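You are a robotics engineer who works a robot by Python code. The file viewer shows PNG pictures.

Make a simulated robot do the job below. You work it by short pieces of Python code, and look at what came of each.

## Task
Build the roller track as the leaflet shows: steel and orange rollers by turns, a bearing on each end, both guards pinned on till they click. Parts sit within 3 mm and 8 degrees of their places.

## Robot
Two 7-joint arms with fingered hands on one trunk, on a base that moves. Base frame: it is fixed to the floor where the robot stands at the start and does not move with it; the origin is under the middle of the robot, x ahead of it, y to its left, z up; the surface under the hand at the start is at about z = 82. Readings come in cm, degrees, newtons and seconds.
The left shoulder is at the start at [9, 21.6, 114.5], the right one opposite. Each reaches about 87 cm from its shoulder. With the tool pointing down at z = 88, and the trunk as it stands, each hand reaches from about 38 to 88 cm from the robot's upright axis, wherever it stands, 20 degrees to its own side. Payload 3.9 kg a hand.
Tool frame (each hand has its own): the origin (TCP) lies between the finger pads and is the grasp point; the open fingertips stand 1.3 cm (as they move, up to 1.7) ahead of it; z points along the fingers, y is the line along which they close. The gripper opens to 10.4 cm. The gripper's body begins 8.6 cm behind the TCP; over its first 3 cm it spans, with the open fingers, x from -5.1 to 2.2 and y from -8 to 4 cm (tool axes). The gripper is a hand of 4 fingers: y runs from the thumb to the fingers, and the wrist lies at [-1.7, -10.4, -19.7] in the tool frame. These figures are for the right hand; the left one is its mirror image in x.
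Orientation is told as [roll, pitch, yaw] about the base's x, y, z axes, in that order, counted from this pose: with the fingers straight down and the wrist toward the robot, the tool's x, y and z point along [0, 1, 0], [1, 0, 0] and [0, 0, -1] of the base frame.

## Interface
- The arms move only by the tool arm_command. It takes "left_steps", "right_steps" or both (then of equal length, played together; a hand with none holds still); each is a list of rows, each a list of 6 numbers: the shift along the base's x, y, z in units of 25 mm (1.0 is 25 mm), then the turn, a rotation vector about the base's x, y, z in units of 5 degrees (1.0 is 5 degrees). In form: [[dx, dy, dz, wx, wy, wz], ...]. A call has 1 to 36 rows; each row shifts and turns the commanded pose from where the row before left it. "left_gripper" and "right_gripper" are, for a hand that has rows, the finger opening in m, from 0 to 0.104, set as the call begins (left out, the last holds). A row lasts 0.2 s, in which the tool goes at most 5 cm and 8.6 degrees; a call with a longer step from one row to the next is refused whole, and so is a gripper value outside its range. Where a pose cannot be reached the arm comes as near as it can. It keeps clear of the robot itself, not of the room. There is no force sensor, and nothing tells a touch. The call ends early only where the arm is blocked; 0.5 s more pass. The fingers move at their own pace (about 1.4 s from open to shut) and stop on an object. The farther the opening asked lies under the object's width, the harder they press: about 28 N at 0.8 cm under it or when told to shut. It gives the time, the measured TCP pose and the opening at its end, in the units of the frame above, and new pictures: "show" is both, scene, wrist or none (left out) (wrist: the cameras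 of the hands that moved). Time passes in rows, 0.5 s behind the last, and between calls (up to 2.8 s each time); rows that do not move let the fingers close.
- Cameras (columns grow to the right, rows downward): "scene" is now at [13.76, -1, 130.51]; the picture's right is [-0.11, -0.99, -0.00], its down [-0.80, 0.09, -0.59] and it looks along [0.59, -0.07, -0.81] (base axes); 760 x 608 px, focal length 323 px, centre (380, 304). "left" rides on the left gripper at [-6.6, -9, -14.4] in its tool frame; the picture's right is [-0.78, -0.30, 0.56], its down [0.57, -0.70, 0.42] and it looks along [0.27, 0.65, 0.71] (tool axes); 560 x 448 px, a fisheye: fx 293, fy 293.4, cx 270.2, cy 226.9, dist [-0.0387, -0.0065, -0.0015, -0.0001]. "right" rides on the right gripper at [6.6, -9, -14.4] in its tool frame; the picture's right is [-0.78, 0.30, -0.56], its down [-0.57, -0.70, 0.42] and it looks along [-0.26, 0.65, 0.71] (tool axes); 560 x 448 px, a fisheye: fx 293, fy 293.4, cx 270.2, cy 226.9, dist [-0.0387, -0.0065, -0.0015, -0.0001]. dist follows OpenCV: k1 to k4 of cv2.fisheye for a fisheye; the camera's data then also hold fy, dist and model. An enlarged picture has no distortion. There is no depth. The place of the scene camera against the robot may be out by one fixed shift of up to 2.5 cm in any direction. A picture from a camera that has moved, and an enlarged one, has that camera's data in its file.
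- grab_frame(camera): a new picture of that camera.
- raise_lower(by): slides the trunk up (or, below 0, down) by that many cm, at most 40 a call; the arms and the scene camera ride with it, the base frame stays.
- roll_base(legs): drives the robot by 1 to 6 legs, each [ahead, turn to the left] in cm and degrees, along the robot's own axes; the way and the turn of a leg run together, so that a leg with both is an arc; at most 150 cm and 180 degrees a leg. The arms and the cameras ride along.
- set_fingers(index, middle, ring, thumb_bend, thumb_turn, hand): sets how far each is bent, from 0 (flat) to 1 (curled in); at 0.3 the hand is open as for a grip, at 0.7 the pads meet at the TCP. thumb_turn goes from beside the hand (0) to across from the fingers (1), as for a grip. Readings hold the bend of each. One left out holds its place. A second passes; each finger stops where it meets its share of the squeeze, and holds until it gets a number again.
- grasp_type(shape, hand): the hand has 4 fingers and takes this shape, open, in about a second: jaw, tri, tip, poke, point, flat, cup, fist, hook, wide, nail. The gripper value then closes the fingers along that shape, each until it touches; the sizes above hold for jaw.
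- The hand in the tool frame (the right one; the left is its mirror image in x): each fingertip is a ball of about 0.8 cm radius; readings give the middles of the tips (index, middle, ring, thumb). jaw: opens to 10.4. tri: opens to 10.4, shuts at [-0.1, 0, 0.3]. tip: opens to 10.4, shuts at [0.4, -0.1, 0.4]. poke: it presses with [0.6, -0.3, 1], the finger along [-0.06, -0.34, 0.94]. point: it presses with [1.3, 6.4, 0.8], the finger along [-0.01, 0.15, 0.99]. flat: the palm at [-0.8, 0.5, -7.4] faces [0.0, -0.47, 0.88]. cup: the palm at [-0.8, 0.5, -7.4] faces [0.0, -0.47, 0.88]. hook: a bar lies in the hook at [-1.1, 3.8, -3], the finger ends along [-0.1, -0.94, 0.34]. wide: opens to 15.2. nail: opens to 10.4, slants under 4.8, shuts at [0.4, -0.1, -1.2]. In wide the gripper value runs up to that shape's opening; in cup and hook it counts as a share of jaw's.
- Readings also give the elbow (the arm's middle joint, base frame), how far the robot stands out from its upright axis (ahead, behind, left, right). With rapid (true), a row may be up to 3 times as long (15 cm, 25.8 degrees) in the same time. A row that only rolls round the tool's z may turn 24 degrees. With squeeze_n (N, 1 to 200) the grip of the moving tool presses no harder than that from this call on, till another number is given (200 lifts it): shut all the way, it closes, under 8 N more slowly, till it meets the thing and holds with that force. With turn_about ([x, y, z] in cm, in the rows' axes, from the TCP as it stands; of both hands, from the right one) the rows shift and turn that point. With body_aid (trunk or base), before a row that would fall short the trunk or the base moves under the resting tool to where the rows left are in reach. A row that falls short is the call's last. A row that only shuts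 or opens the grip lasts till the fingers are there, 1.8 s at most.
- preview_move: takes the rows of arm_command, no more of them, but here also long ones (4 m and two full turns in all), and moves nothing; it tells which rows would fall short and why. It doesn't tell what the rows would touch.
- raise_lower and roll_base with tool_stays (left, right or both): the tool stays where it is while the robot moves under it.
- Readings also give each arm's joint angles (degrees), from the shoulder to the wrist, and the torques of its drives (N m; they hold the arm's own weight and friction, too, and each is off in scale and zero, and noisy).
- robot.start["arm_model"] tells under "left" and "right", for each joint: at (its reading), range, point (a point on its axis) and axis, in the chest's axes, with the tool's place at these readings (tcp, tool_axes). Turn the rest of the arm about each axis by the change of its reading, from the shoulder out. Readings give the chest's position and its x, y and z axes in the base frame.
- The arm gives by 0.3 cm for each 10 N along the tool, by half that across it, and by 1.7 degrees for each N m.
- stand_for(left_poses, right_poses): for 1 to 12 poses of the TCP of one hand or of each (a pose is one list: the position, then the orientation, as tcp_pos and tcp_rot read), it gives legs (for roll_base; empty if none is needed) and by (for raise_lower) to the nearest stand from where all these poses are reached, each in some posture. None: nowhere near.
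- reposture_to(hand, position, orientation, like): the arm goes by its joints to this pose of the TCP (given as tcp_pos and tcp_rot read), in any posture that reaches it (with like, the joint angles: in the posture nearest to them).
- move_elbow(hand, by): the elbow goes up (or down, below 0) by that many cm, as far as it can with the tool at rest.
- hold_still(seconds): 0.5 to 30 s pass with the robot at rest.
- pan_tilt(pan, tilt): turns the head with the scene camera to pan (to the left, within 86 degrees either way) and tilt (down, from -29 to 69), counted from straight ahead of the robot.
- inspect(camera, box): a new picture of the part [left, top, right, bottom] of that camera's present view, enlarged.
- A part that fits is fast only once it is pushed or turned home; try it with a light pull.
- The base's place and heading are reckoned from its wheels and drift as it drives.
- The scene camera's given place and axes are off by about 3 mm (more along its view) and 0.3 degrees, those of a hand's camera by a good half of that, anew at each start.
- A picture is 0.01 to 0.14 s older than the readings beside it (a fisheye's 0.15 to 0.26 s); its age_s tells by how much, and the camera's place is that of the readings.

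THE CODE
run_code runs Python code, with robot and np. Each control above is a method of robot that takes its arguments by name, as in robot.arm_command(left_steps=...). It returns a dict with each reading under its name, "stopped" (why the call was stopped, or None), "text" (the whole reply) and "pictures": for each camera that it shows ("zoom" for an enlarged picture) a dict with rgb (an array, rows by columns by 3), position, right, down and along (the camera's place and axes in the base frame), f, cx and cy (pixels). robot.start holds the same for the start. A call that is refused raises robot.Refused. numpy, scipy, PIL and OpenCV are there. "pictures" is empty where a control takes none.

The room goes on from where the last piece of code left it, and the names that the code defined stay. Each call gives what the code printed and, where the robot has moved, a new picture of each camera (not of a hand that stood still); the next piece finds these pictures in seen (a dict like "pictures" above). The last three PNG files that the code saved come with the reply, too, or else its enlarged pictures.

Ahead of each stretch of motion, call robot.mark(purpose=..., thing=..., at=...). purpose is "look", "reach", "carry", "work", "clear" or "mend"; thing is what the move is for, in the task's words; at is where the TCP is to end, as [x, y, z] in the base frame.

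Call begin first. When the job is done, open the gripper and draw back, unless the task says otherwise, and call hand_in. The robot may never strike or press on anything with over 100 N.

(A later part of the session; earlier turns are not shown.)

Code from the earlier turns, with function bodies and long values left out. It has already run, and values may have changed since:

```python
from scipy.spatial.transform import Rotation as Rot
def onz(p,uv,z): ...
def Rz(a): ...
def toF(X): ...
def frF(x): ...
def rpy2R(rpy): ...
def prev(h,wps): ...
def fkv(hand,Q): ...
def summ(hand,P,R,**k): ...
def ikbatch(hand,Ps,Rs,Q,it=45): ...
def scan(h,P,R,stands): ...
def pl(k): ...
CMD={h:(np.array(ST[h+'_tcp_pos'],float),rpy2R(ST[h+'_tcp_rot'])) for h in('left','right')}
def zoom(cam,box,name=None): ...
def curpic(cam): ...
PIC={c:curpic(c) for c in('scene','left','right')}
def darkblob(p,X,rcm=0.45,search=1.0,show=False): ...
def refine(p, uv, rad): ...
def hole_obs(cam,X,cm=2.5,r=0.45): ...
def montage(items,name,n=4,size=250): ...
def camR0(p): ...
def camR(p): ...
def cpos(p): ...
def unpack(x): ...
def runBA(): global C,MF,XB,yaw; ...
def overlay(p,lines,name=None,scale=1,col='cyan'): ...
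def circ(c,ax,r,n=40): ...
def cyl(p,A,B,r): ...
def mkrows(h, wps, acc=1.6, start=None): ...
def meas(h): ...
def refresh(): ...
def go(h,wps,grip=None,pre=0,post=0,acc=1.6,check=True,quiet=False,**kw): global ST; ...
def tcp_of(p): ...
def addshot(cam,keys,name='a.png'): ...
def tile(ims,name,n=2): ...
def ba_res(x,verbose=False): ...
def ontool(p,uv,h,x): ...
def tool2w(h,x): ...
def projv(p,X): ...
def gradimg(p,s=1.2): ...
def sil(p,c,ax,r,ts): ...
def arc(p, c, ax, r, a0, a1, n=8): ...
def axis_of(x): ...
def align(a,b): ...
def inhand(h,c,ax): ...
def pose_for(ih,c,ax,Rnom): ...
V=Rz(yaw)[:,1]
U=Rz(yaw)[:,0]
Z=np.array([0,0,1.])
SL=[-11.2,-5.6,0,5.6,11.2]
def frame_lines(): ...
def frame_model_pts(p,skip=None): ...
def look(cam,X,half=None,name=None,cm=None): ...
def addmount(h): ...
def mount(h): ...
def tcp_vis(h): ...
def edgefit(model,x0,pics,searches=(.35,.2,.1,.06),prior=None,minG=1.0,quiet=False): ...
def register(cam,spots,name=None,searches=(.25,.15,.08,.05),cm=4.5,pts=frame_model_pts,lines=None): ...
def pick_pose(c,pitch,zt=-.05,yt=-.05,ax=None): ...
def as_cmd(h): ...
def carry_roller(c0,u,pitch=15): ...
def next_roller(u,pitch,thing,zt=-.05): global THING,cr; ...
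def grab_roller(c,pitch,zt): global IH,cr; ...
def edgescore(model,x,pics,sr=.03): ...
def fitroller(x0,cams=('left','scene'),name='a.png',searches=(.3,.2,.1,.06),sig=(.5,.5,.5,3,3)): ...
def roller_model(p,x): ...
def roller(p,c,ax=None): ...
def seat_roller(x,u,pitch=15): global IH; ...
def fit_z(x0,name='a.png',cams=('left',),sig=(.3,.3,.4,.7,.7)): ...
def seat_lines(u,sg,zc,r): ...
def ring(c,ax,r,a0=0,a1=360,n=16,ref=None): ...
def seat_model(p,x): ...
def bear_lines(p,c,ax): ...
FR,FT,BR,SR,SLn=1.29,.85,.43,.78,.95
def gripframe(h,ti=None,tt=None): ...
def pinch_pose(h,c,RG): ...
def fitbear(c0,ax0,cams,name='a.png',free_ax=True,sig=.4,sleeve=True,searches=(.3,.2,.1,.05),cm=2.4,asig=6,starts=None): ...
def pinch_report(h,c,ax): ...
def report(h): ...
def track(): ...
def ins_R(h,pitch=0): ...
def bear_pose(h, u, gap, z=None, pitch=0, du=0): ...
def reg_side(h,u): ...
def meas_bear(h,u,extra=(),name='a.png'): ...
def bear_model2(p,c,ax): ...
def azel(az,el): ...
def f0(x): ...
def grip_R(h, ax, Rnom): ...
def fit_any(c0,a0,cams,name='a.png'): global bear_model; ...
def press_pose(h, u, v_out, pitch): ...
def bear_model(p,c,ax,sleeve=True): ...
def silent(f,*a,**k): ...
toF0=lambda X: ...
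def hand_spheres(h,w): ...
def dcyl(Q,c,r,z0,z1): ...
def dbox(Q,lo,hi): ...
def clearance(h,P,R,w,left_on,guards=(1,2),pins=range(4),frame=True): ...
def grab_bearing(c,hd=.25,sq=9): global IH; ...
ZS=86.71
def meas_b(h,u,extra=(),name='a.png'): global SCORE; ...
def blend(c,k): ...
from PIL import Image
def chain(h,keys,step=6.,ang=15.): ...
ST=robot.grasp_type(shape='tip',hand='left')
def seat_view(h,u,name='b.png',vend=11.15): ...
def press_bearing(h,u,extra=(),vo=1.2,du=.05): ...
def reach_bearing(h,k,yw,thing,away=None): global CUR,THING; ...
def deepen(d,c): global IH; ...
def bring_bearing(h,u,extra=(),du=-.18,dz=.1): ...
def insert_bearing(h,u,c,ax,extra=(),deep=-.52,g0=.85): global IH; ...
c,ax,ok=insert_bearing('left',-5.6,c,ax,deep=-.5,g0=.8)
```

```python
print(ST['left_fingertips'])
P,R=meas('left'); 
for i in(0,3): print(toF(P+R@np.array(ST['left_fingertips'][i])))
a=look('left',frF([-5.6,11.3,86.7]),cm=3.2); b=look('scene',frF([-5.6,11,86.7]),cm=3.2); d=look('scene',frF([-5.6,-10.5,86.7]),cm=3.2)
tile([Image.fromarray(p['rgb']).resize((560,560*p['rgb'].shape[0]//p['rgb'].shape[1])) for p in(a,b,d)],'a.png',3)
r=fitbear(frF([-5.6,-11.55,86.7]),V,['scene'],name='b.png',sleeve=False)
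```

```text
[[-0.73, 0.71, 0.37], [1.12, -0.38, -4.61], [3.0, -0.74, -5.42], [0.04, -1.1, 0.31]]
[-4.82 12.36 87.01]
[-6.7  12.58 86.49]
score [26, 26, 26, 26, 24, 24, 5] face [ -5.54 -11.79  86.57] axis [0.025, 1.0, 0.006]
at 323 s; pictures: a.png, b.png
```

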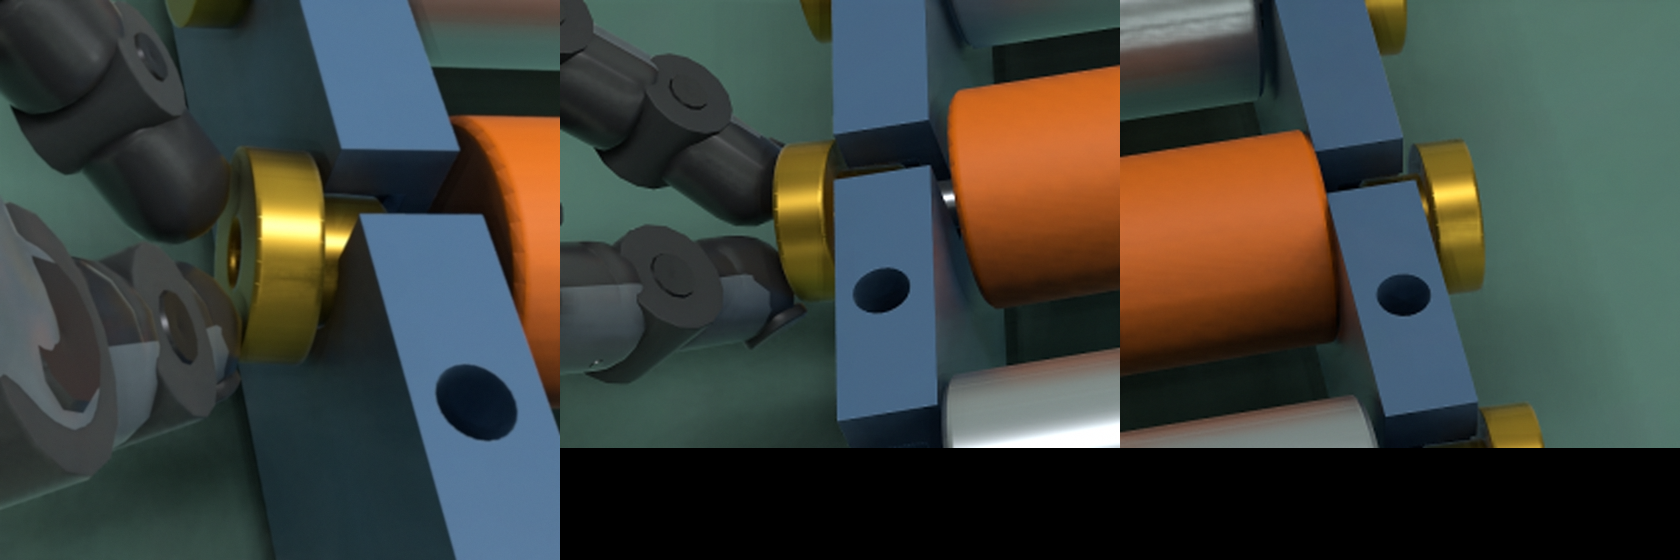

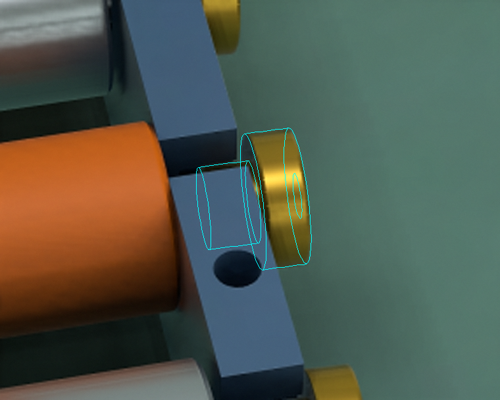

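```python
silent(register,'scene',[(-9,-10,88.3),(0,-10,88.3),(9,-10,88.3),(-9,10,88.3),(5,10,88.3)])
ims=[]
for u in SL[::-1]:
    p=look('scene',frF([u,-10.3,86.7]),cm=2.6)
    c_,a_=frF([u,-11.52,ZS]),V
    ims.append((lambda i:i.resize((500,500*i.height//i.width)))(overlay(p,[circ(c_,V,FR),circ(c_+FT*V,V,FR)])))
tile(ims,'a.png',3)
ims=[]
for u in SL[::-1]:
    p=look('scene',frF([u,10.3,86.7]),cm=2.6)
    c_=frF([u,11.52,ZS])
    ims.append((lambda i:i.resize((500,500*i.height//i.width)))(overlay(p,[circ(c_,V,FR),circ(c_-FT*V,V,FR)])))
tile(ims,'b.png',3)
```

```text
at 323 s; pictures: a.png, b.png
```

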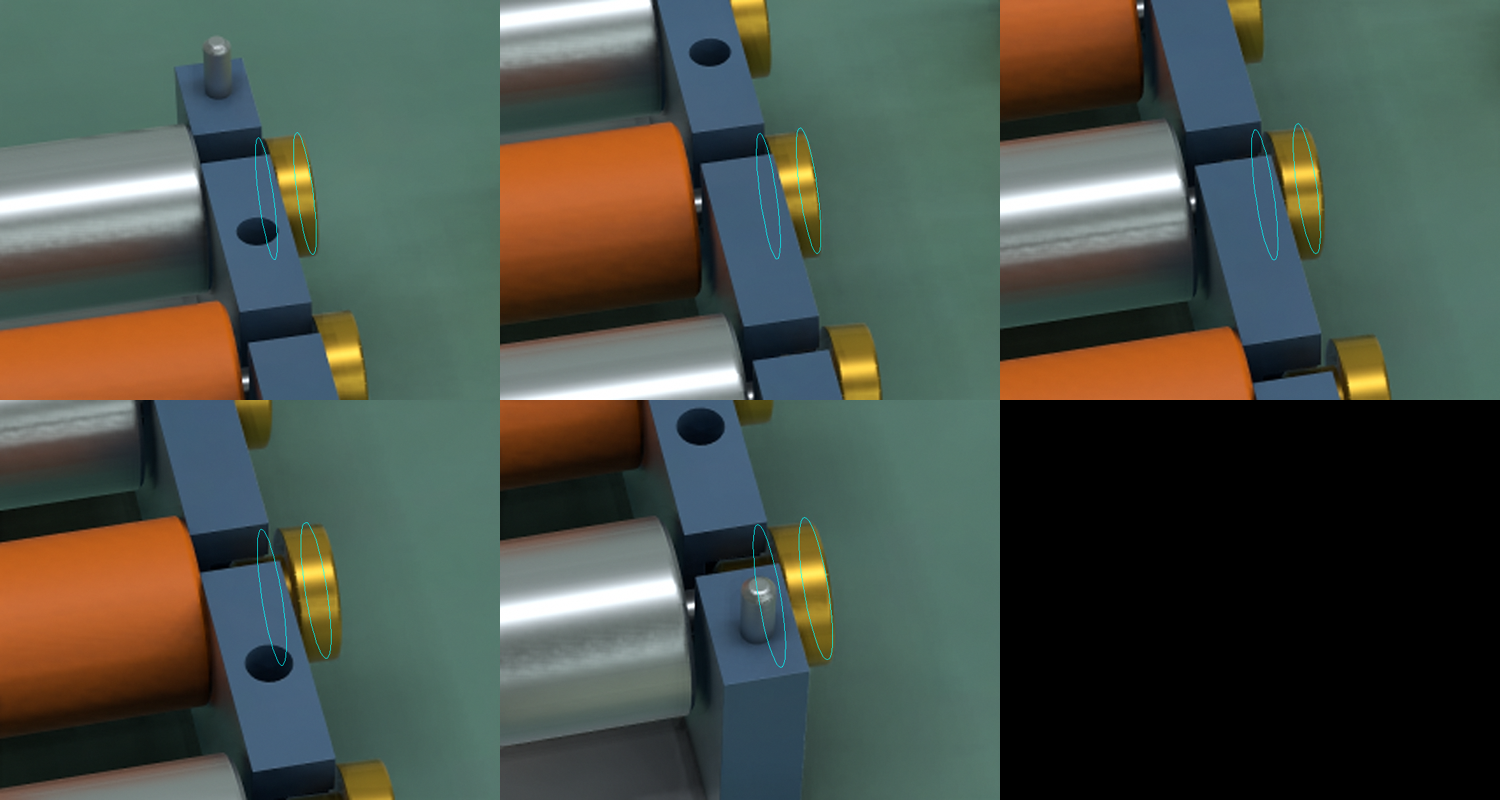

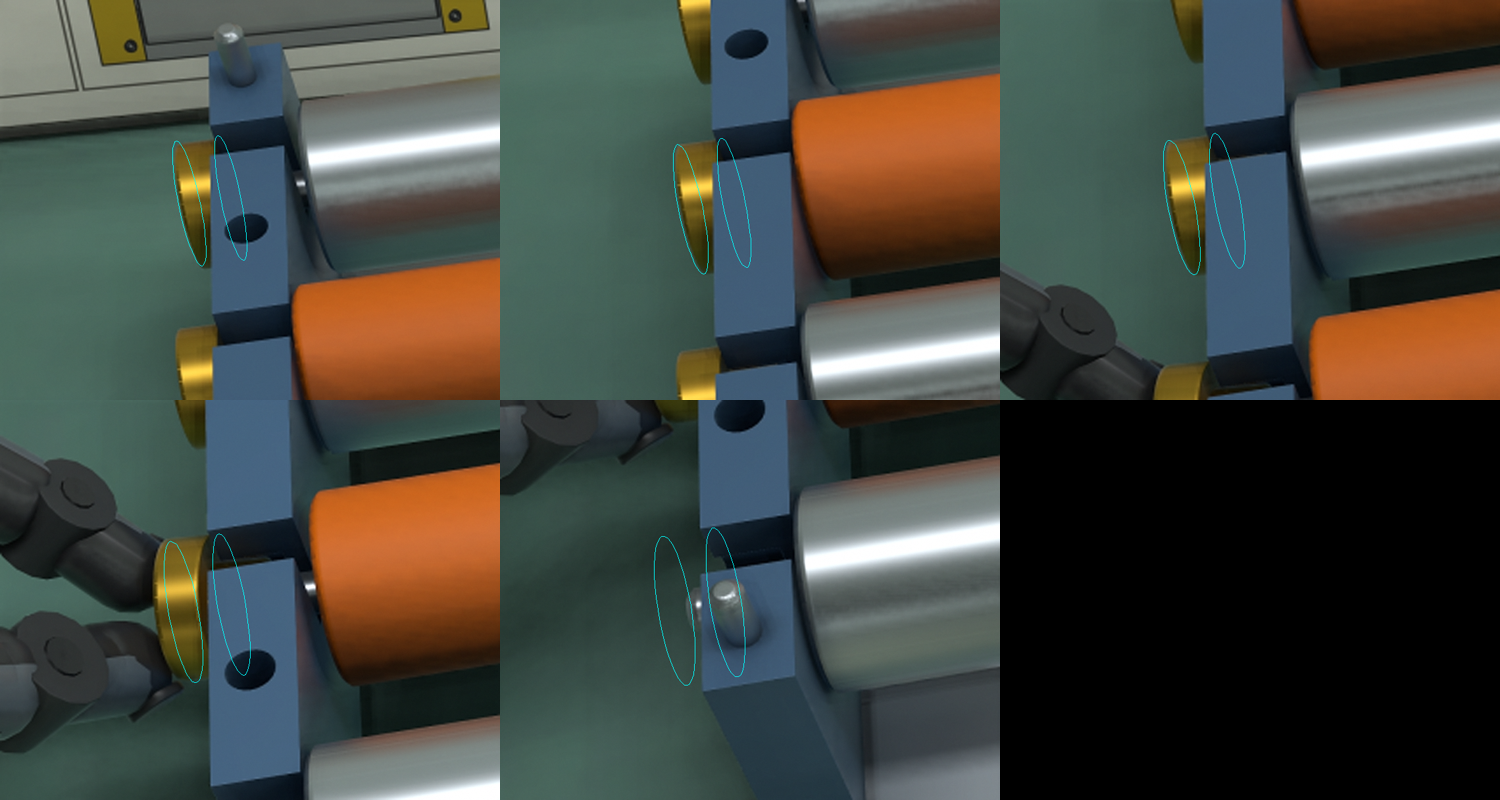

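```python
h='left'; P0,R0_=CMD[h]
Pt=P0-1.0*U-.15*Z+.05*V
robot.mark(purpose='mend',thing='bearing for the left rail',at=Pt.tolist())
go(h,[(P0+1.05*V,R0_,.6,.2),(P0+1.05*V-1.0*U-.15*Z,R0_,.7,.2),(Pt,R0_,.35)],post=2,acc=.5)
refresh(); silent(reg_side,h,-5.6)
r=fitbear(frF([-5.6,11.55,86.7]),-V,[h,'scene'],name='b.png',sleeve=False)
```

```text
left F [-6.72 12.67 86.63] err [-0.13  0.33  0.06] [0.3  0.19 0.36] w 0.33 stop None t 324.6 chest 119.05 29.5
  q [17.2, 79.6, -41.1, 113.8, -136.4, 17.9, -89.2] tq [7.31, 7.3, 7.55, 3.61, 0.69, -1.13, 0.07] tips [-0.65, 0.84, 0.37] [0.04, -1.1, 0.31]
score [54, 54, 54, 52, 52, 52, 36] face [-5.59 11.53 86.68] axis [0.016, -1.0, -0.014]
at 325 s; pictures: scene, left, b.png
```

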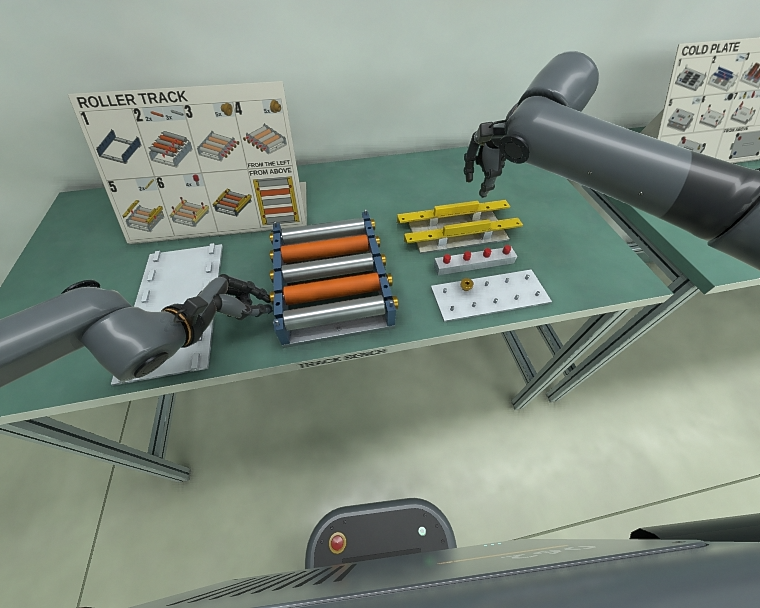

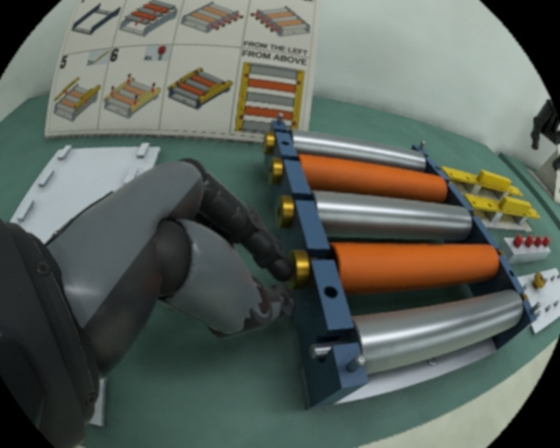

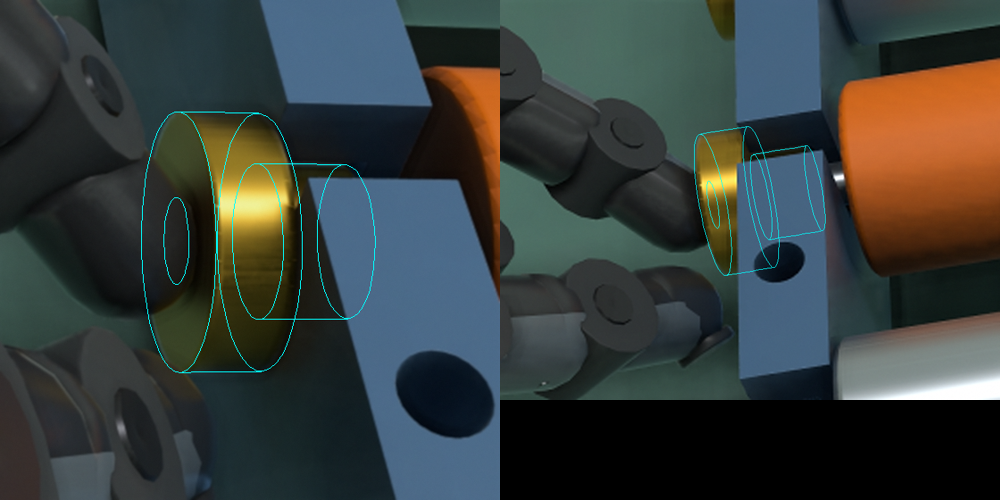

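```python
c=reach_bearing('left','f2',-112,'bearing for the left rail')
```

```text
25 [0.6 1.3 1.6 3.1 3.7 3.3 2.9 2.6 2.4 2.1 1.9 1.8 1.7 1.7 1.7 2.4 4.4 6.3 7.9 7.2 6.3 5.2 3.4 1.6 1. ]
grasp clearance (0.34, 'table', 18)
left F [ -7.84 -27.42  86.46] err [-0.24 -0.06  0.1 ] [-0.25  0.01  0.36] w 3.66 stop None t 330.1 chest 119.03 29.5
  q [80.9, 20.7, -90.3, 81.2, -155.3, 17.3, -163.1] tq [12.32, 3.69, 8.09, -0.3, 0.12, -0.4, 0.1] tips [-0.86, 2.45, 0.43] [-0.01, -2.64, 0.32]
score [63, 63, 63, 63, 63, 63, 63] face [ -7.7  -27.51  84.23] axis [-0.0, 0.0, -1.0]
vs known [-0.04 -0.14 -0.12]
at 330 s; pictures: scene, left, a.png
```

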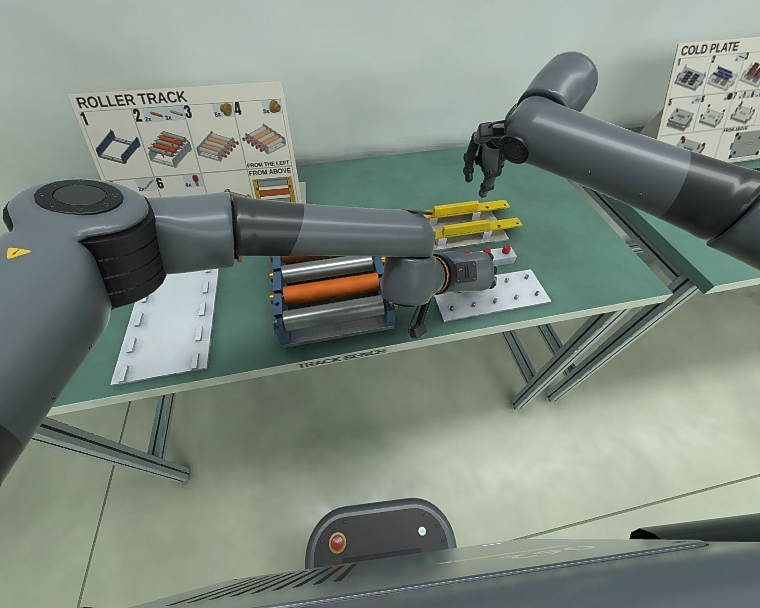

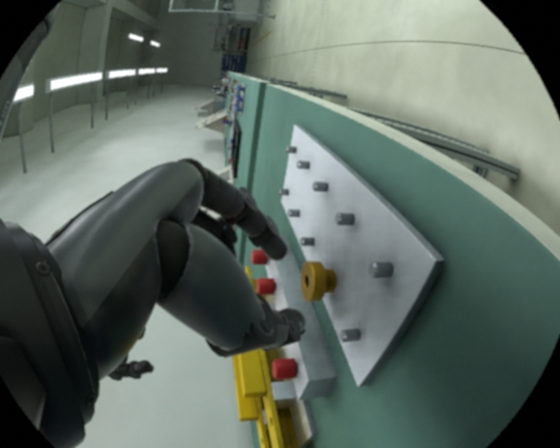

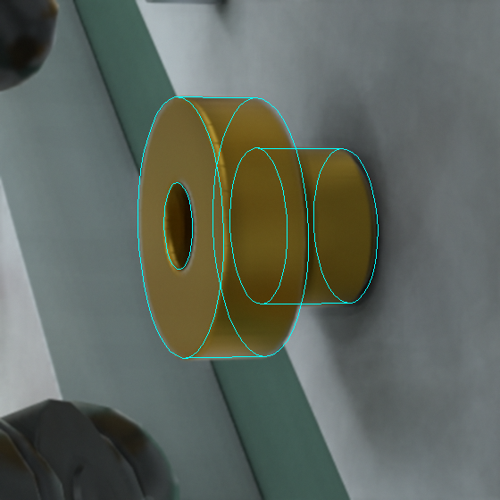

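```python
f=toF(c); c,ax=grab_bearing(frF([f[0]+.04,f[1]+.0,f[2]+.02]),hd=.22)
```

```text
left F [ -7.63 -27.65  84.74] err [-0.03 -0.15  0.15] [-0.25  0.01  0.36] w 2.03 stop None t 333.0 chest 119.03 29.5
  q [78.5, 19.2, -90.1, 78.9, -157.7, 16.5, -163.1] tq [12.44, 2.35, 7.86, -0.19, 0.11, -0.42, 0.08] tips [-0.85, 1.61, 0.43] [0.08, -1.86, 0.22]
score [48, 48, 48, 48, 48, 48, 48] face [ -7.72 -27.52  84.35] axis [0.03, 0.046, -0.998]
depth of tips 0.26 0.31 mid off (F) [ 0.06  0.01 -0.32] axis in tool [-0.66 -0.23  0.71] face in tool [-0.25  0.    0.09]
at 333 s; pictures: scene, left, a.png
```

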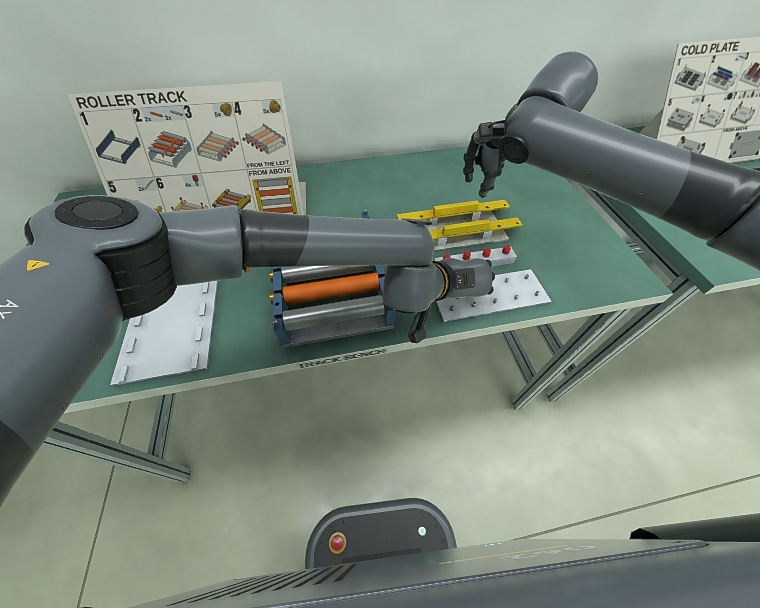

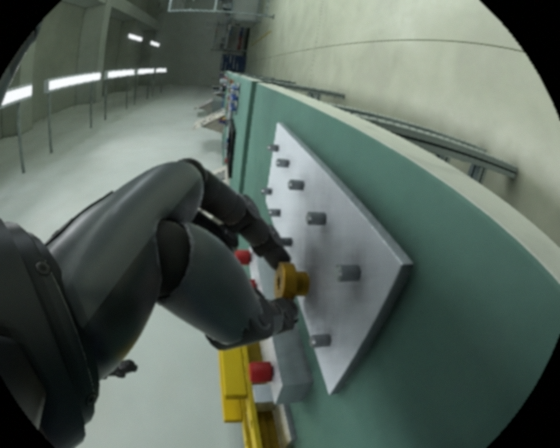

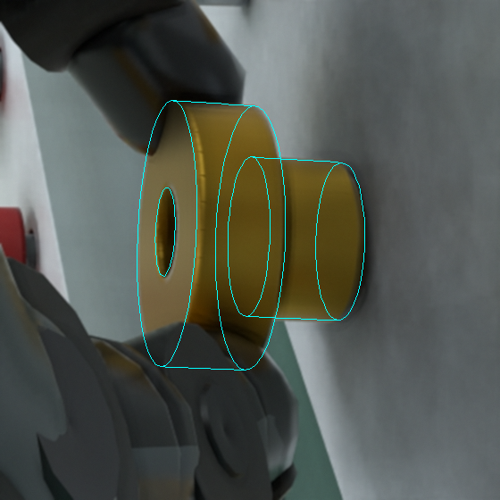

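```python
c,ax=bring_bearing('left',-11.2,du=.0,dz=.0)
```

```text
29 hand 1.07 bearing 2.2
left F [-11.36  13.75  86.6 ] err [-0.1   0.13  0.01] [ 0.24  0.17 -0.21] w 0.0 stop None t 339.3 chest 119.2 29.5
  q [-3.0, 78.9, -24.3, 122.2, -144.3, 19.9, -85.0] tq [4.34, 8.35, 6.76, 3.25, 0.48, -0.61, 0.11] tips [-0.71, 0.44, 0.43] [0.09, -0.36, 0.25]
score [32, 31, 31, 29, 28, 28, 27, 27, 25, 25, 24, 22, 21] face [-11.28  13.42  86.65] axis [-0.098, -0.994, -0.044]
SLEEVE END du -0.26 dz -0.13 gap 0.94 inhand (array([-0.18, -0.07,  0.1 ]), array([-0.61, -0.33,  0.72])) reg [-0.01  0.1   0.04  0.    0.05 -0.06]
at 339 s; pictures: scene, left, a.png
```

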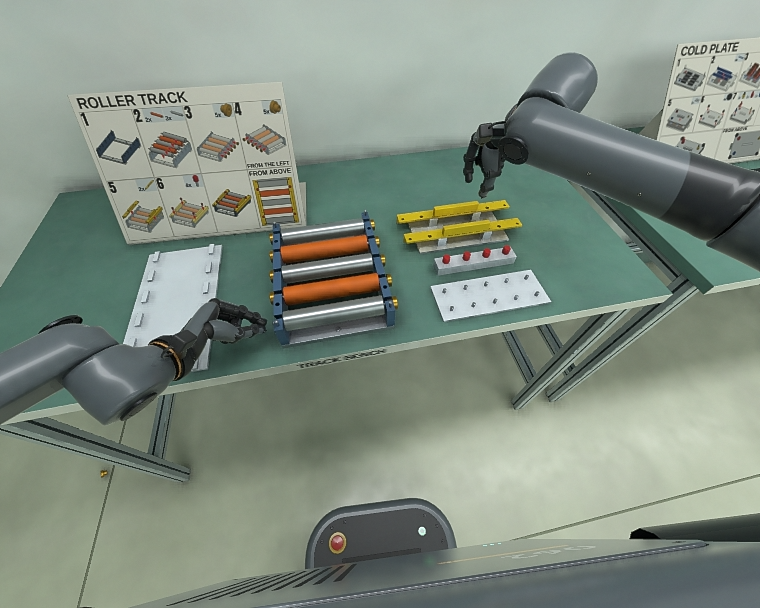

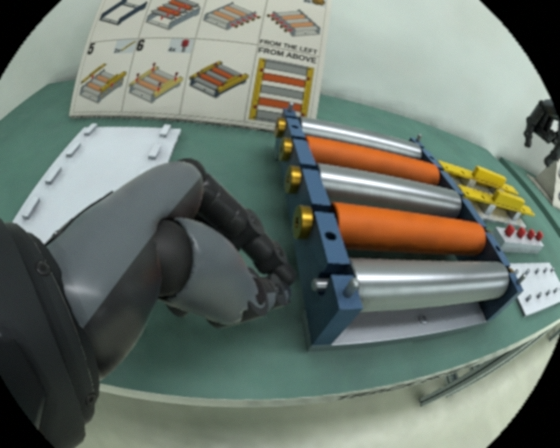

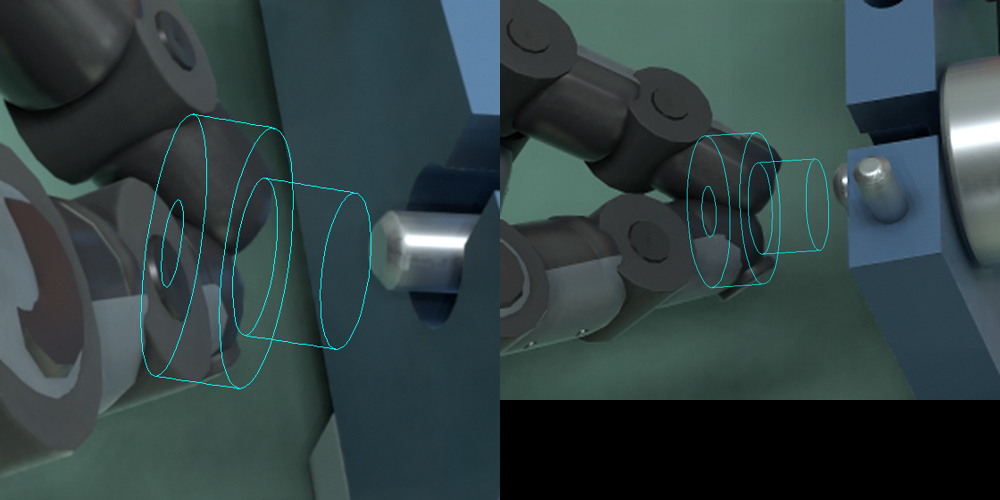

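```python
print(ST['text'])
p=zoom('scene',[83,457,123,489],'a.png')
print(onz(PIC['scene'],(103,473),1.2))
zoom('scene',[0,380,280,604],'b.png')
```

```text
time: 339.3
left_tcp_pos: [37.37, 6.03, 86.6]
left_tcp_rot: [-46.8, -0.1, 17.4]
left_gripper_width: 0.0
left_shape: tip
left_bend: [0.71, 1.0, 1.0, 0.7, 1.0]
left_fingertips: [[-0.71, 0.44, 0.43], [1.07, -0.21, -5.74], [2.96, -0.49, -6.44], [0.09, -0.36, 0.25]]
left_joint angles: [-3.0, 78.9, -24.3, 122.2, -144.3, 19.9, -85.0]
left_joint torques: [4.34, 8.35, 6.76, 3.25, 0.48, -0.61, 0.11]
left_elbow: [-0.7, 39.24, 112.21]
right_tcp_pos: [57.7, -38.37, 98.07]
right_tcp_rot: [-0.1, -0.5, 4.0]
right_gripper_width: 3.7
right_shape: tip
right_bend: [0.57, 0.93, 0.95, 0.56, 1.0]
right_fingertips: [[0.86, 2.45, 0.45], [-1.13, -0.33, -4.63], [-3.07, -0.73, -5.3], [0.01, -2.65, 0.36]]
right_joint angles: [53.2, 64.6, -51.2, 97.8, 56.3, -61.5, 41.8]
right_joint torques: [20.11, 6.52, 7.95, 1.8, -1.66, 0.65, 0.0]
right_elbow: [15.57, -55.98, 114.93]
left joints allow a turn about the tool's z of: [140.0, -340.0]
trunk travel left (down, up): [-64.5, 29.5]
robot x, y, heading: [-10.53, -11.26, -1.3]
stands out: [73.5, 23.5, 57.8, 51.5]
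chest position: [-10.38, -11.11, 119.2]
chest axes: [[0.9998, -0.0216, -0.0002], [0.0216, 0.9998, 0.0], [0.0002, 0.0, 1.0]]
head pan, tilt: [-6.4, 53.9]
[37.21 88.96  1.2 ]
at 339 s; pictures: a.png, b.png
```

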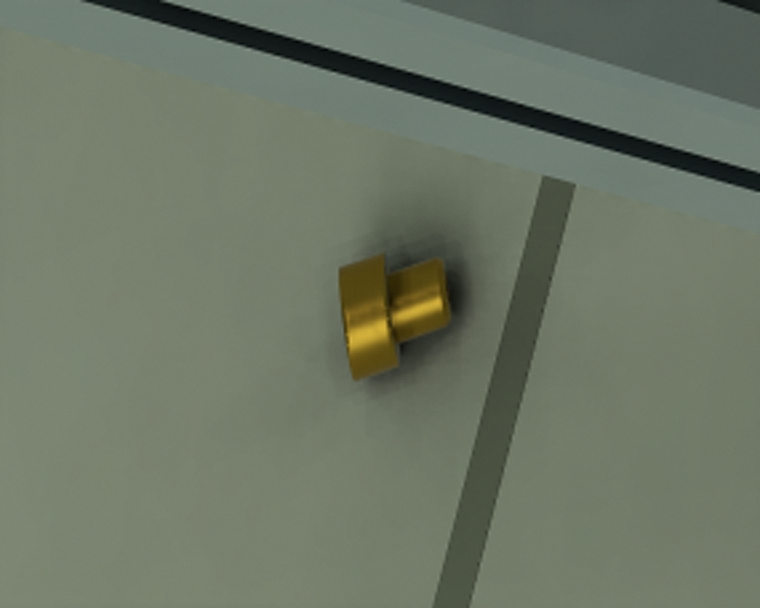

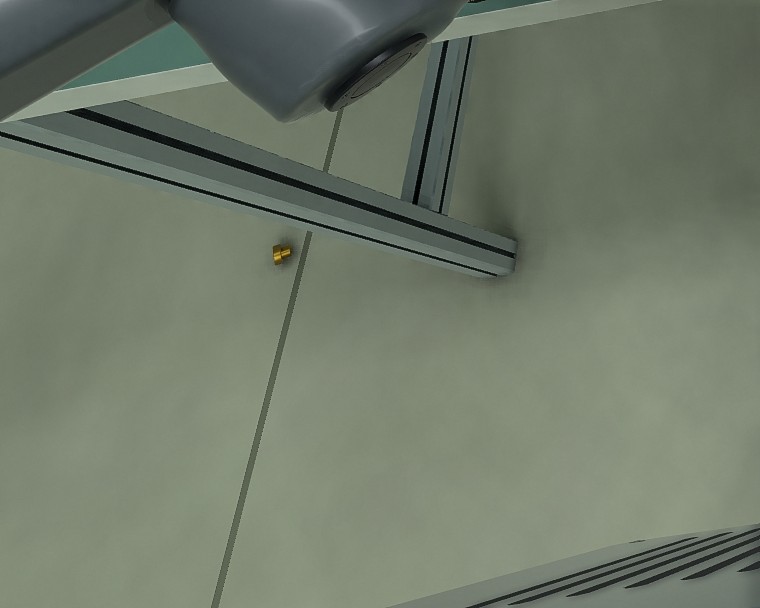

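```python
robot.mark(purpose='look',thing='fallen bearing',at=CMD['left'][0].tolist())
ST=robot.pan_tilt(pan=60,tilt=50)
refresh()
Image.fromarray(PIC['scene']['rgb']).resize((1140,912)).save('s.png')
print(PIC['scene']['position'])
```

```text
[ -0.49  -3.28 138.06]
at 341 s; pictures: scene, s.png
```

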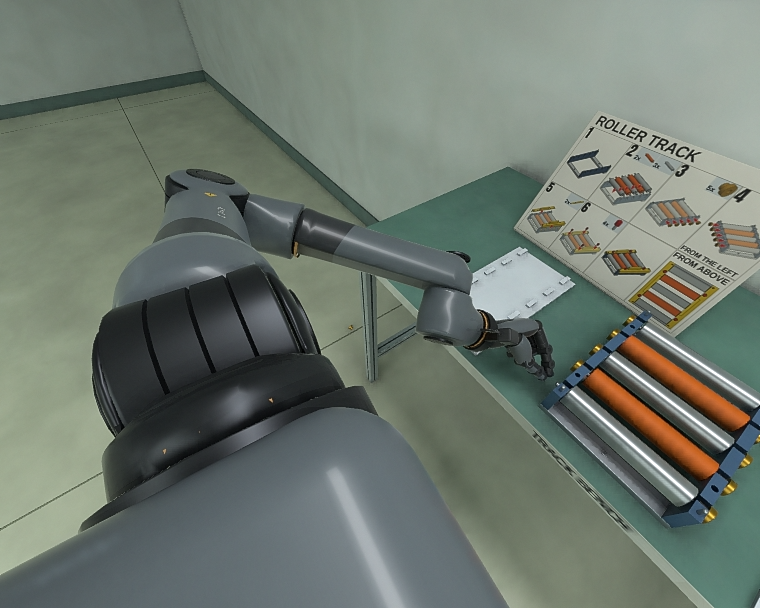

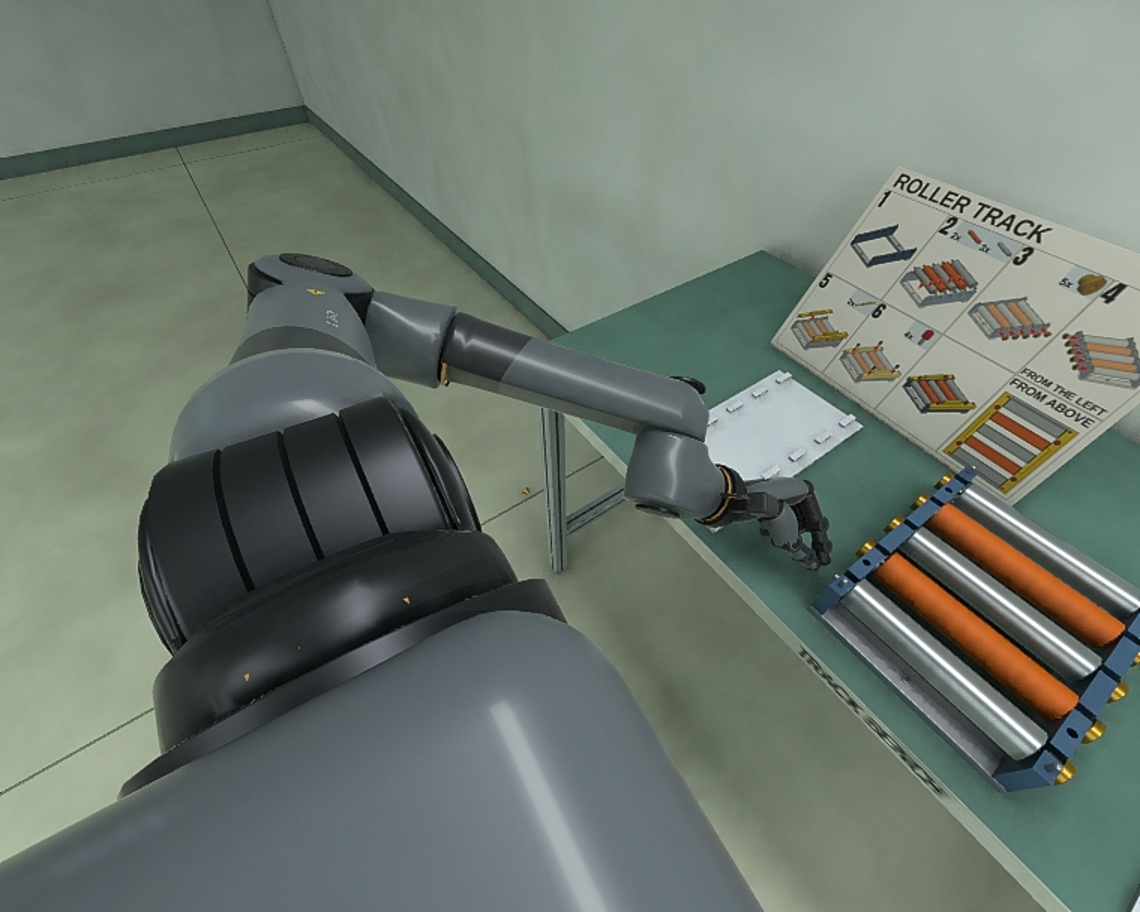

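```python
p=zoom('scene',[335,314,367,340],'a.png')
S=PIC['scene']
print('bearing',onz(S,(350.5,327),1.2))
print('leg foot',onz(S,(372,381),0),'corner top',onz(S,(366,227),82.1),'back corner',onz(S,(509,167),82.1),'front edge',onz(S,(705,607),82.1),onz(S,(470,364),82.1))
print('wall foot',onz(S,(378,224),0),onz(S,(205,82),0),onz(S,(0,122),0))
zoom('scene',[300,200,480,400],'b.png')
```

```text
bearing [36.94 88.72  1.2 ]
leg foot [31.54 57.44  0.  ] corner top [34.13 61.59 82.1 ] back corner [91.54 65.18 82.1 ] front edge [ 32.43 -25.75  82.1 ] [30.24 14.73 82.1 ]
wall foot [ 94.38 157.42   0.  ] [ 57.49 532.26   0.  ] [-153.7   512.69    0.  ]
at 341 s; pictures: a.png, b.png
```

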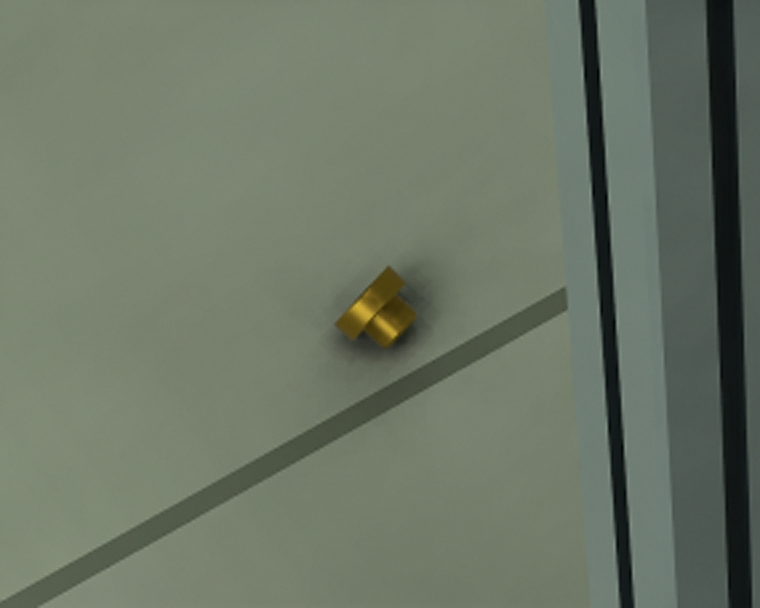

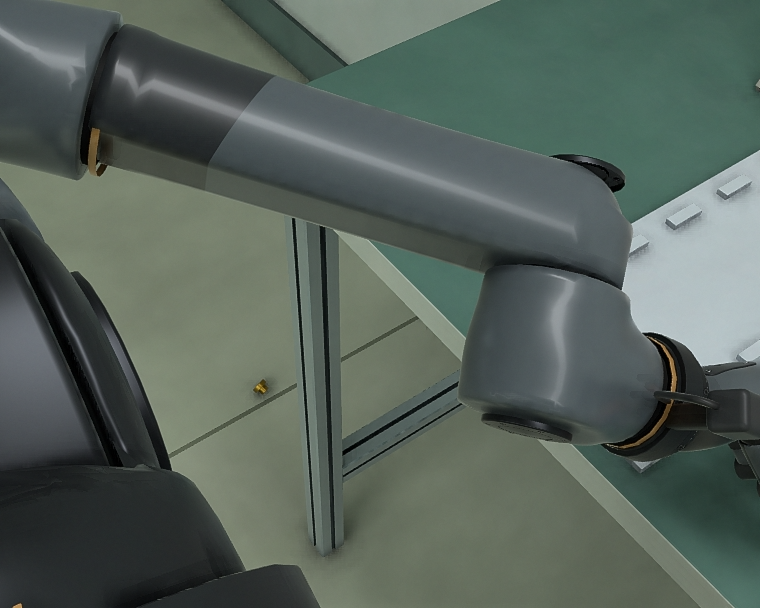

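```python
def floorfit(c0,az0,cams,name='a.png',cm=3.,tilts=(0,),dxy=.5):
    pics=[look(c,np.array(c0),cm=cm) for c in cams]
    def pose(x):
        a=np.radians(az0+x[2]*10); t=np.radians(x[3]*10); ax=np.array([np.cos(a)*np.cos(t),np.sin(a)*np.cos(t),-np.sin(t)])
        zc=FR*np.cos(t)+FT*max(np.sin(t),0)
        m=np.array([c0[0]+x[0],c0[1]+x[1],0]); c=m-.7*ax; c[2]=zc+x[4]; return c,ax
    model=lambda p,x:bear_model(p,*pose(x),sleeve=True); best=[]
    for t in tilts:
      for da in(-1.5,0,1.5):
        for dx,dy in((0,0),(dxy,0),(-dxy,0),(0,dxy),(0,-dxy)):
            x=edgefit(model,np.array([dx,dy,da,t/10,0]),pics,(.5,.3,.2,.1),prior=lambda x:x/np.array([1,1,3,3,.2 if len(cams)>1 else .01]),minG=.4,quiet=True); best.append((edgescore(model,x,pics),x))
    best.sort(key=lambda b:-b[0]); c,ax=pose(best[0][1])
    tile([(lambda i:i.resize((500,500*i.height//i.width)))(overlay(p,bear_lines(p,c,ax))) for p in pics],name,3)
    print([int(b[0]) for b in best[:8]],'face',c,'az',np.degrees(np.arctan2(ax[1],ax[0])).round(1),'tilt',np.degrees(np.arcsin(-ax[2])).round(1)); return c,ax
cF,axF=floorfit(onz(S,(350.7,326.8),1.3),-90,['scene'],tilts=(0,25))
```

```text
[49, 49, 49, 49, 49, 45, 38, 37] face [36.71 89.02  1.54] az -65.3 tilt 27.3
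at 341 s; pictures: a.png
```

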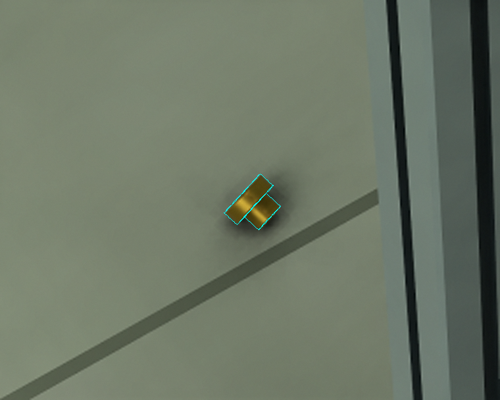

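```python
for uv in((0,125),(0,300),(0,450),(0,570),(80,500),(90,350),(150,240)): print(uv,onz(S,uv,0))
def floor_R(az,tilt,lean=45):
    m,G=gripframe('left'); return Rz(np.radians(az+90))@rpy2R([-(90-tilt-lean),0,0])@G.T
Rf=floor_R(-65.3,27.3); print(Rf@np.array([-.67,-.19,.72]),axF)
Pf=cF+.35*axF-Rf@gripframe('left')[0]
print(Pf,Rot.from_matrix(Rf@rpy2R([0,0,0]).T).as_euler('xyz',degrees=True))
for st,hd in(((-23,72),0),((-20,75),0),((-20,80),10),((-18,85),10)):
  for cz in(56,62,68):
    o=summ('left',Pf,Rf,chest=(st[0],st[1],cz),hd=hd); print(st,hd,cz,{k:(round(v[0]),v[1].round(0).tolist(),v[2].round(0).tolist()) for k,v in o.items()})
print(robot.stand_for(left_poses=[list(Pf)+list(Rot.from_matrix(Rf@rpy2R([0,0,0]).T).as_euler('xyz',degrees=True))])['text'])
```

```text
(0, 125) [-152.7   503.18    0.  ]
(0, 300) [-121.46  207.16    0.  ]
(0, 450) [-111.05  108.51    0.  ]
(0, 570) [-106.17   62.29    0.  ]
(80, 500) [-83.64  71.79   0.  ]
(90, 350) [-79.08 143.63   0.  ]
(150, 240) [-43.2 220.7   0. ]
[ 0.36 -0.8  -0.48] [ 0.37 -0.81 -0.46]
[36.59 89.19  1.58] [-17.75   1.78  37.54]
(-23, 72) 0 56 {'+': (19, [74.0, 33.0, -120.0, 70.0, -145.0, 39.0, -34.0], [13.0, 102.0, 50.0]), '-': (57, [24.0, 34.0, -61.0, 76.0, -3.0, -51.0, 114.0], [-2.0, 107.0, 34.0])}
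(-23, 72) 0 62 {'+': (17, [65.0, 25.0, -121.0, 54.0, -147.0, 33.0, -34.0], [12.0, 99.0, 51.0]), '-': (49, [27.0, 27.0, -67.0, 59.0, -7.0, -42.0, 123.0], [-1.0, 104.0, 39.0])}
(-23, 72) 0 68 {'-': (30, [33.0, 16.0, -82.0, 32.0, -9.0, -28.0, 140.0], [1.0, 98.0, 44.0]), '+': (22, [53.0, 12.0, -117.0, 26.0, -142.0, 23.0, -45.0], [8.0, 95.0, 50.0])}
(-20, 75) 0 56 {'-': (55, [21.0, 32.0, -61.0, 81.0, -7.0, -56.0, 117.0], [-1.0, 110.0, 33.0]), '+': (16, [74.0, 32.0, -119.0, 76.0, -148.0, 45.0, -30.0], [16.0, 105.0, 50.0])}
(-20, 75) 0 62 {'-': (49, [22.0, 26.0, -65.0, 65.0, -11.0, -47.0, 123.0], [-0.0, 107.0, 37.0]), '+': (15, [67.0, 23.0, -122.0, 61.0, -149.0, 40.0, -27.0], [15.0, 101.0, 51.0])}
(-20, 75) 0 68 {'-': (39, [25.0, 16.0, -68.0, 41.0, -19.0, -35.0, 133.0], [1.0, 102.0, 43.0]), '+': (16, [57.0, 13.0, -123.0, 38.0, -148.0, 31.0, -31.0], [12.0, 97.0, 51.0])}
(-20, 80) 10 56 {'-': (43, [40.0, 20.0, -84.0, 69.0, 2.0, -56.0, 126.0], [2.0, 112.0, 35.0]), '+': (24, [74.0, 14.0, -116.0, 61.0, -140.0, 45.0, -41.0], [12.0, 106.0, 47.0])}
(-20, 80) 10 62 {'-': (35, [41.0, 12.0, -92.0, 51.0, 2.0, -46.0, 135.0], [3.0, 108.0, 40.0]), '+': (22, [65.0, 5.0, -117.0, 43.0, -142.0, 38.0, -44.0], [10.0, 103.0, 48.0])}
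(-20, 80) 10 68 {'+': (10, [36.0, -13.0, 10.0, 18.0, 119.0, 22.0, -90.0], [3.0, 98.0, 46.0]), '-': (2, [43.0, -21.0, 122.0, 19.0, 121.0, -13.0, 164.0], [1.0, 96.0, 46.0])}
(-18, 85) 10 56 {'-': (38, [43.0, 15.0, -90.0, 69.0, 4.0, -61.0, 132.0], [5.0, 114.0, 35.0]), '+': (24, [74.0, 8.0, -115.0, 60.0, -140.0, 49.0, -39.0], [14.0, 108.0, 47.0])}
(-18, 85) 10 62 {'-': (30, [40.0, 7.0, -93.0, 51.0, 1.0, -50.0, 136.0], [4.0, 110.0, 40.0]), '+': (22, [65.0, -0.0, -116.0, 42.0, -142.0, 43.0, -42.0], [11.0, 105.0, 48.0])}
(-18, 85) 10 68 {'+': (3, [34.0, -20.0, 14.0, 19.0, 107.0, 25.0, -83.0], [4.0, 100.0, 46.0])}
legs: [[0.0, 63.4], [50.31, 0.0], [0.0, -63.4]]
by: -60.0
at 341 s; pictures: scene
```

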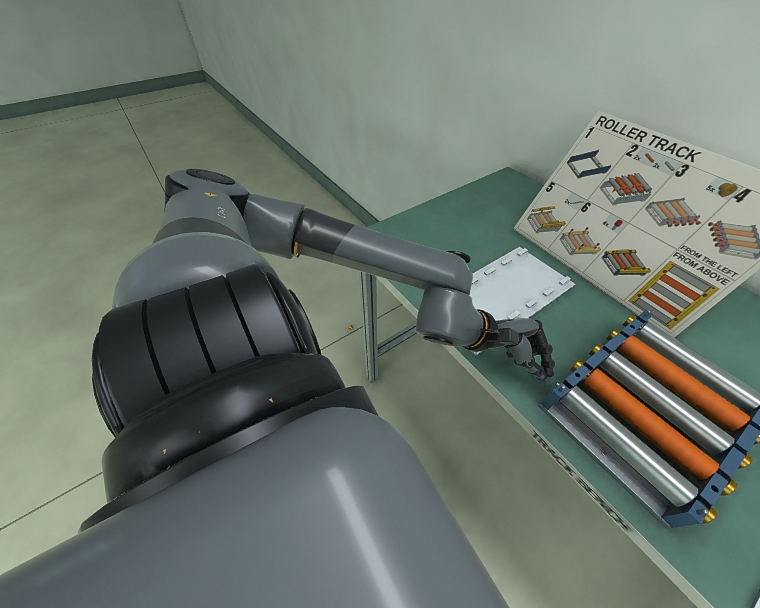

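```python
RB=np.array([-10.53,-11.26,0]); HD=np.radians(-1.3)
def rel(p): return RB+Rz(HD)@np.array(p,float)
P0,R0_=CMD['left']
Rl=Rz(HD)@Rf
PL=rel([50,20,98])
keys=[(P0+1.5*V+1*Z,R0_),(PL,Rl),(rel([57.6,15.2,68]),Rl),(rel([57.6,15.2,60.8]),Rl),(rel([57.6,15.2,68]),Rl),(PL,Rl)]
print(prev('left',chain('left',keys,5,8))['text'])
for pr,yw in(([34,-36,100],0),([32,-38,100],-15),([36,-34,100],0),([30,-40,100],-25)):
    R=Rz(HD)@rpy2R([0,0,yw]); r=prev('right',chain('right',[(rel(pr),R)],4,8)); o=summ('right',rel(pr),R,chest=(-10.38,-11.11,119.2),hd=-1.3)
    print(pr,yw,r['text'].split('\n')[0],{k:(round(v[0]),v[1].round(0).tolist(),v[2].round(0).tolist()) for k,v in o.items()})
```

```text
every row is in reach
left fingertips at the last pose, as now bent (base frame): [[40.6, 7.3, 97.9], [38.1, 9.9, 103.1], [36.7, 11.3, 103.2], [39.4, 7.4, 97.8]]
[34, -36, 100] 0 right hand would fall short: row 8, 9, 10 (row 8: joint 2, 4 at its end (1 is at the shoulder); short by 2.0 cm and 0.0 degrees; another posture of the arm reaches the last pose; with body_aid the robot looks for a place from which the rows are in reach) {'+': (2, [-14.0, 21.0, 50.0, 142.0, -127.0, 106.0, 168.0], [-10.0, -46.0, 93.0]), '-': (4, [137.0, 3.0, 131.0, 140.0, -73.0, -70.0, -116.0], [19.0, -23.0, 140.0])}
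[32, -38, 100] -15 right hand would fall short: row 8, 9, 10 (row 8: the arm would meet the robot's body; short by 1.6 cm and 1.0 degrees; another posture of the arm reaches the last pose; with body_aid the robot looks for a place from which the rows are in reach) {'+': (2, [-50.0, 51.0, 57.0, 142.0, -112.0, 75.0, -159.0], [-22.0, -55.0, 110.0]), '-': (1, [151.0, 18.0, 133.0, 143.0, -75.0, -47.0, -117.0], [13.0, -28.0, 147.0])}
[36, -34, 100] 0 right hand would fall short: row 8, 9 (row 8: joint 2, 4 at its end (1 is at the shoulder); short by 3.8 cm and 1.0 degrees; another posture of the arm reaches the last pose; with body_aid the robot looks for a place from which the rows are in reach) {'+': (7, [-47.0, 65.0, 50.0, 137.0, -106.0, 67.0, -163.0], [-17.0, -59.0, 114.0]), '-': (4, [139.0, -3.0, 136.0, 140.0, -70.0, -67.0, -110.0], [18.0, -20.0, 139.0])}
[30, -40, 100] -25 right hand would fall short: row 9, 10, 11 (row 9: the arm would meet the robot's body; short by 3.3 cm and 2.0 degrees; another posture of the arm reaches the last pose; with body_aid the robot looks for a place from which the rows are in reach) {}
at 341 s; pictures: scene
```

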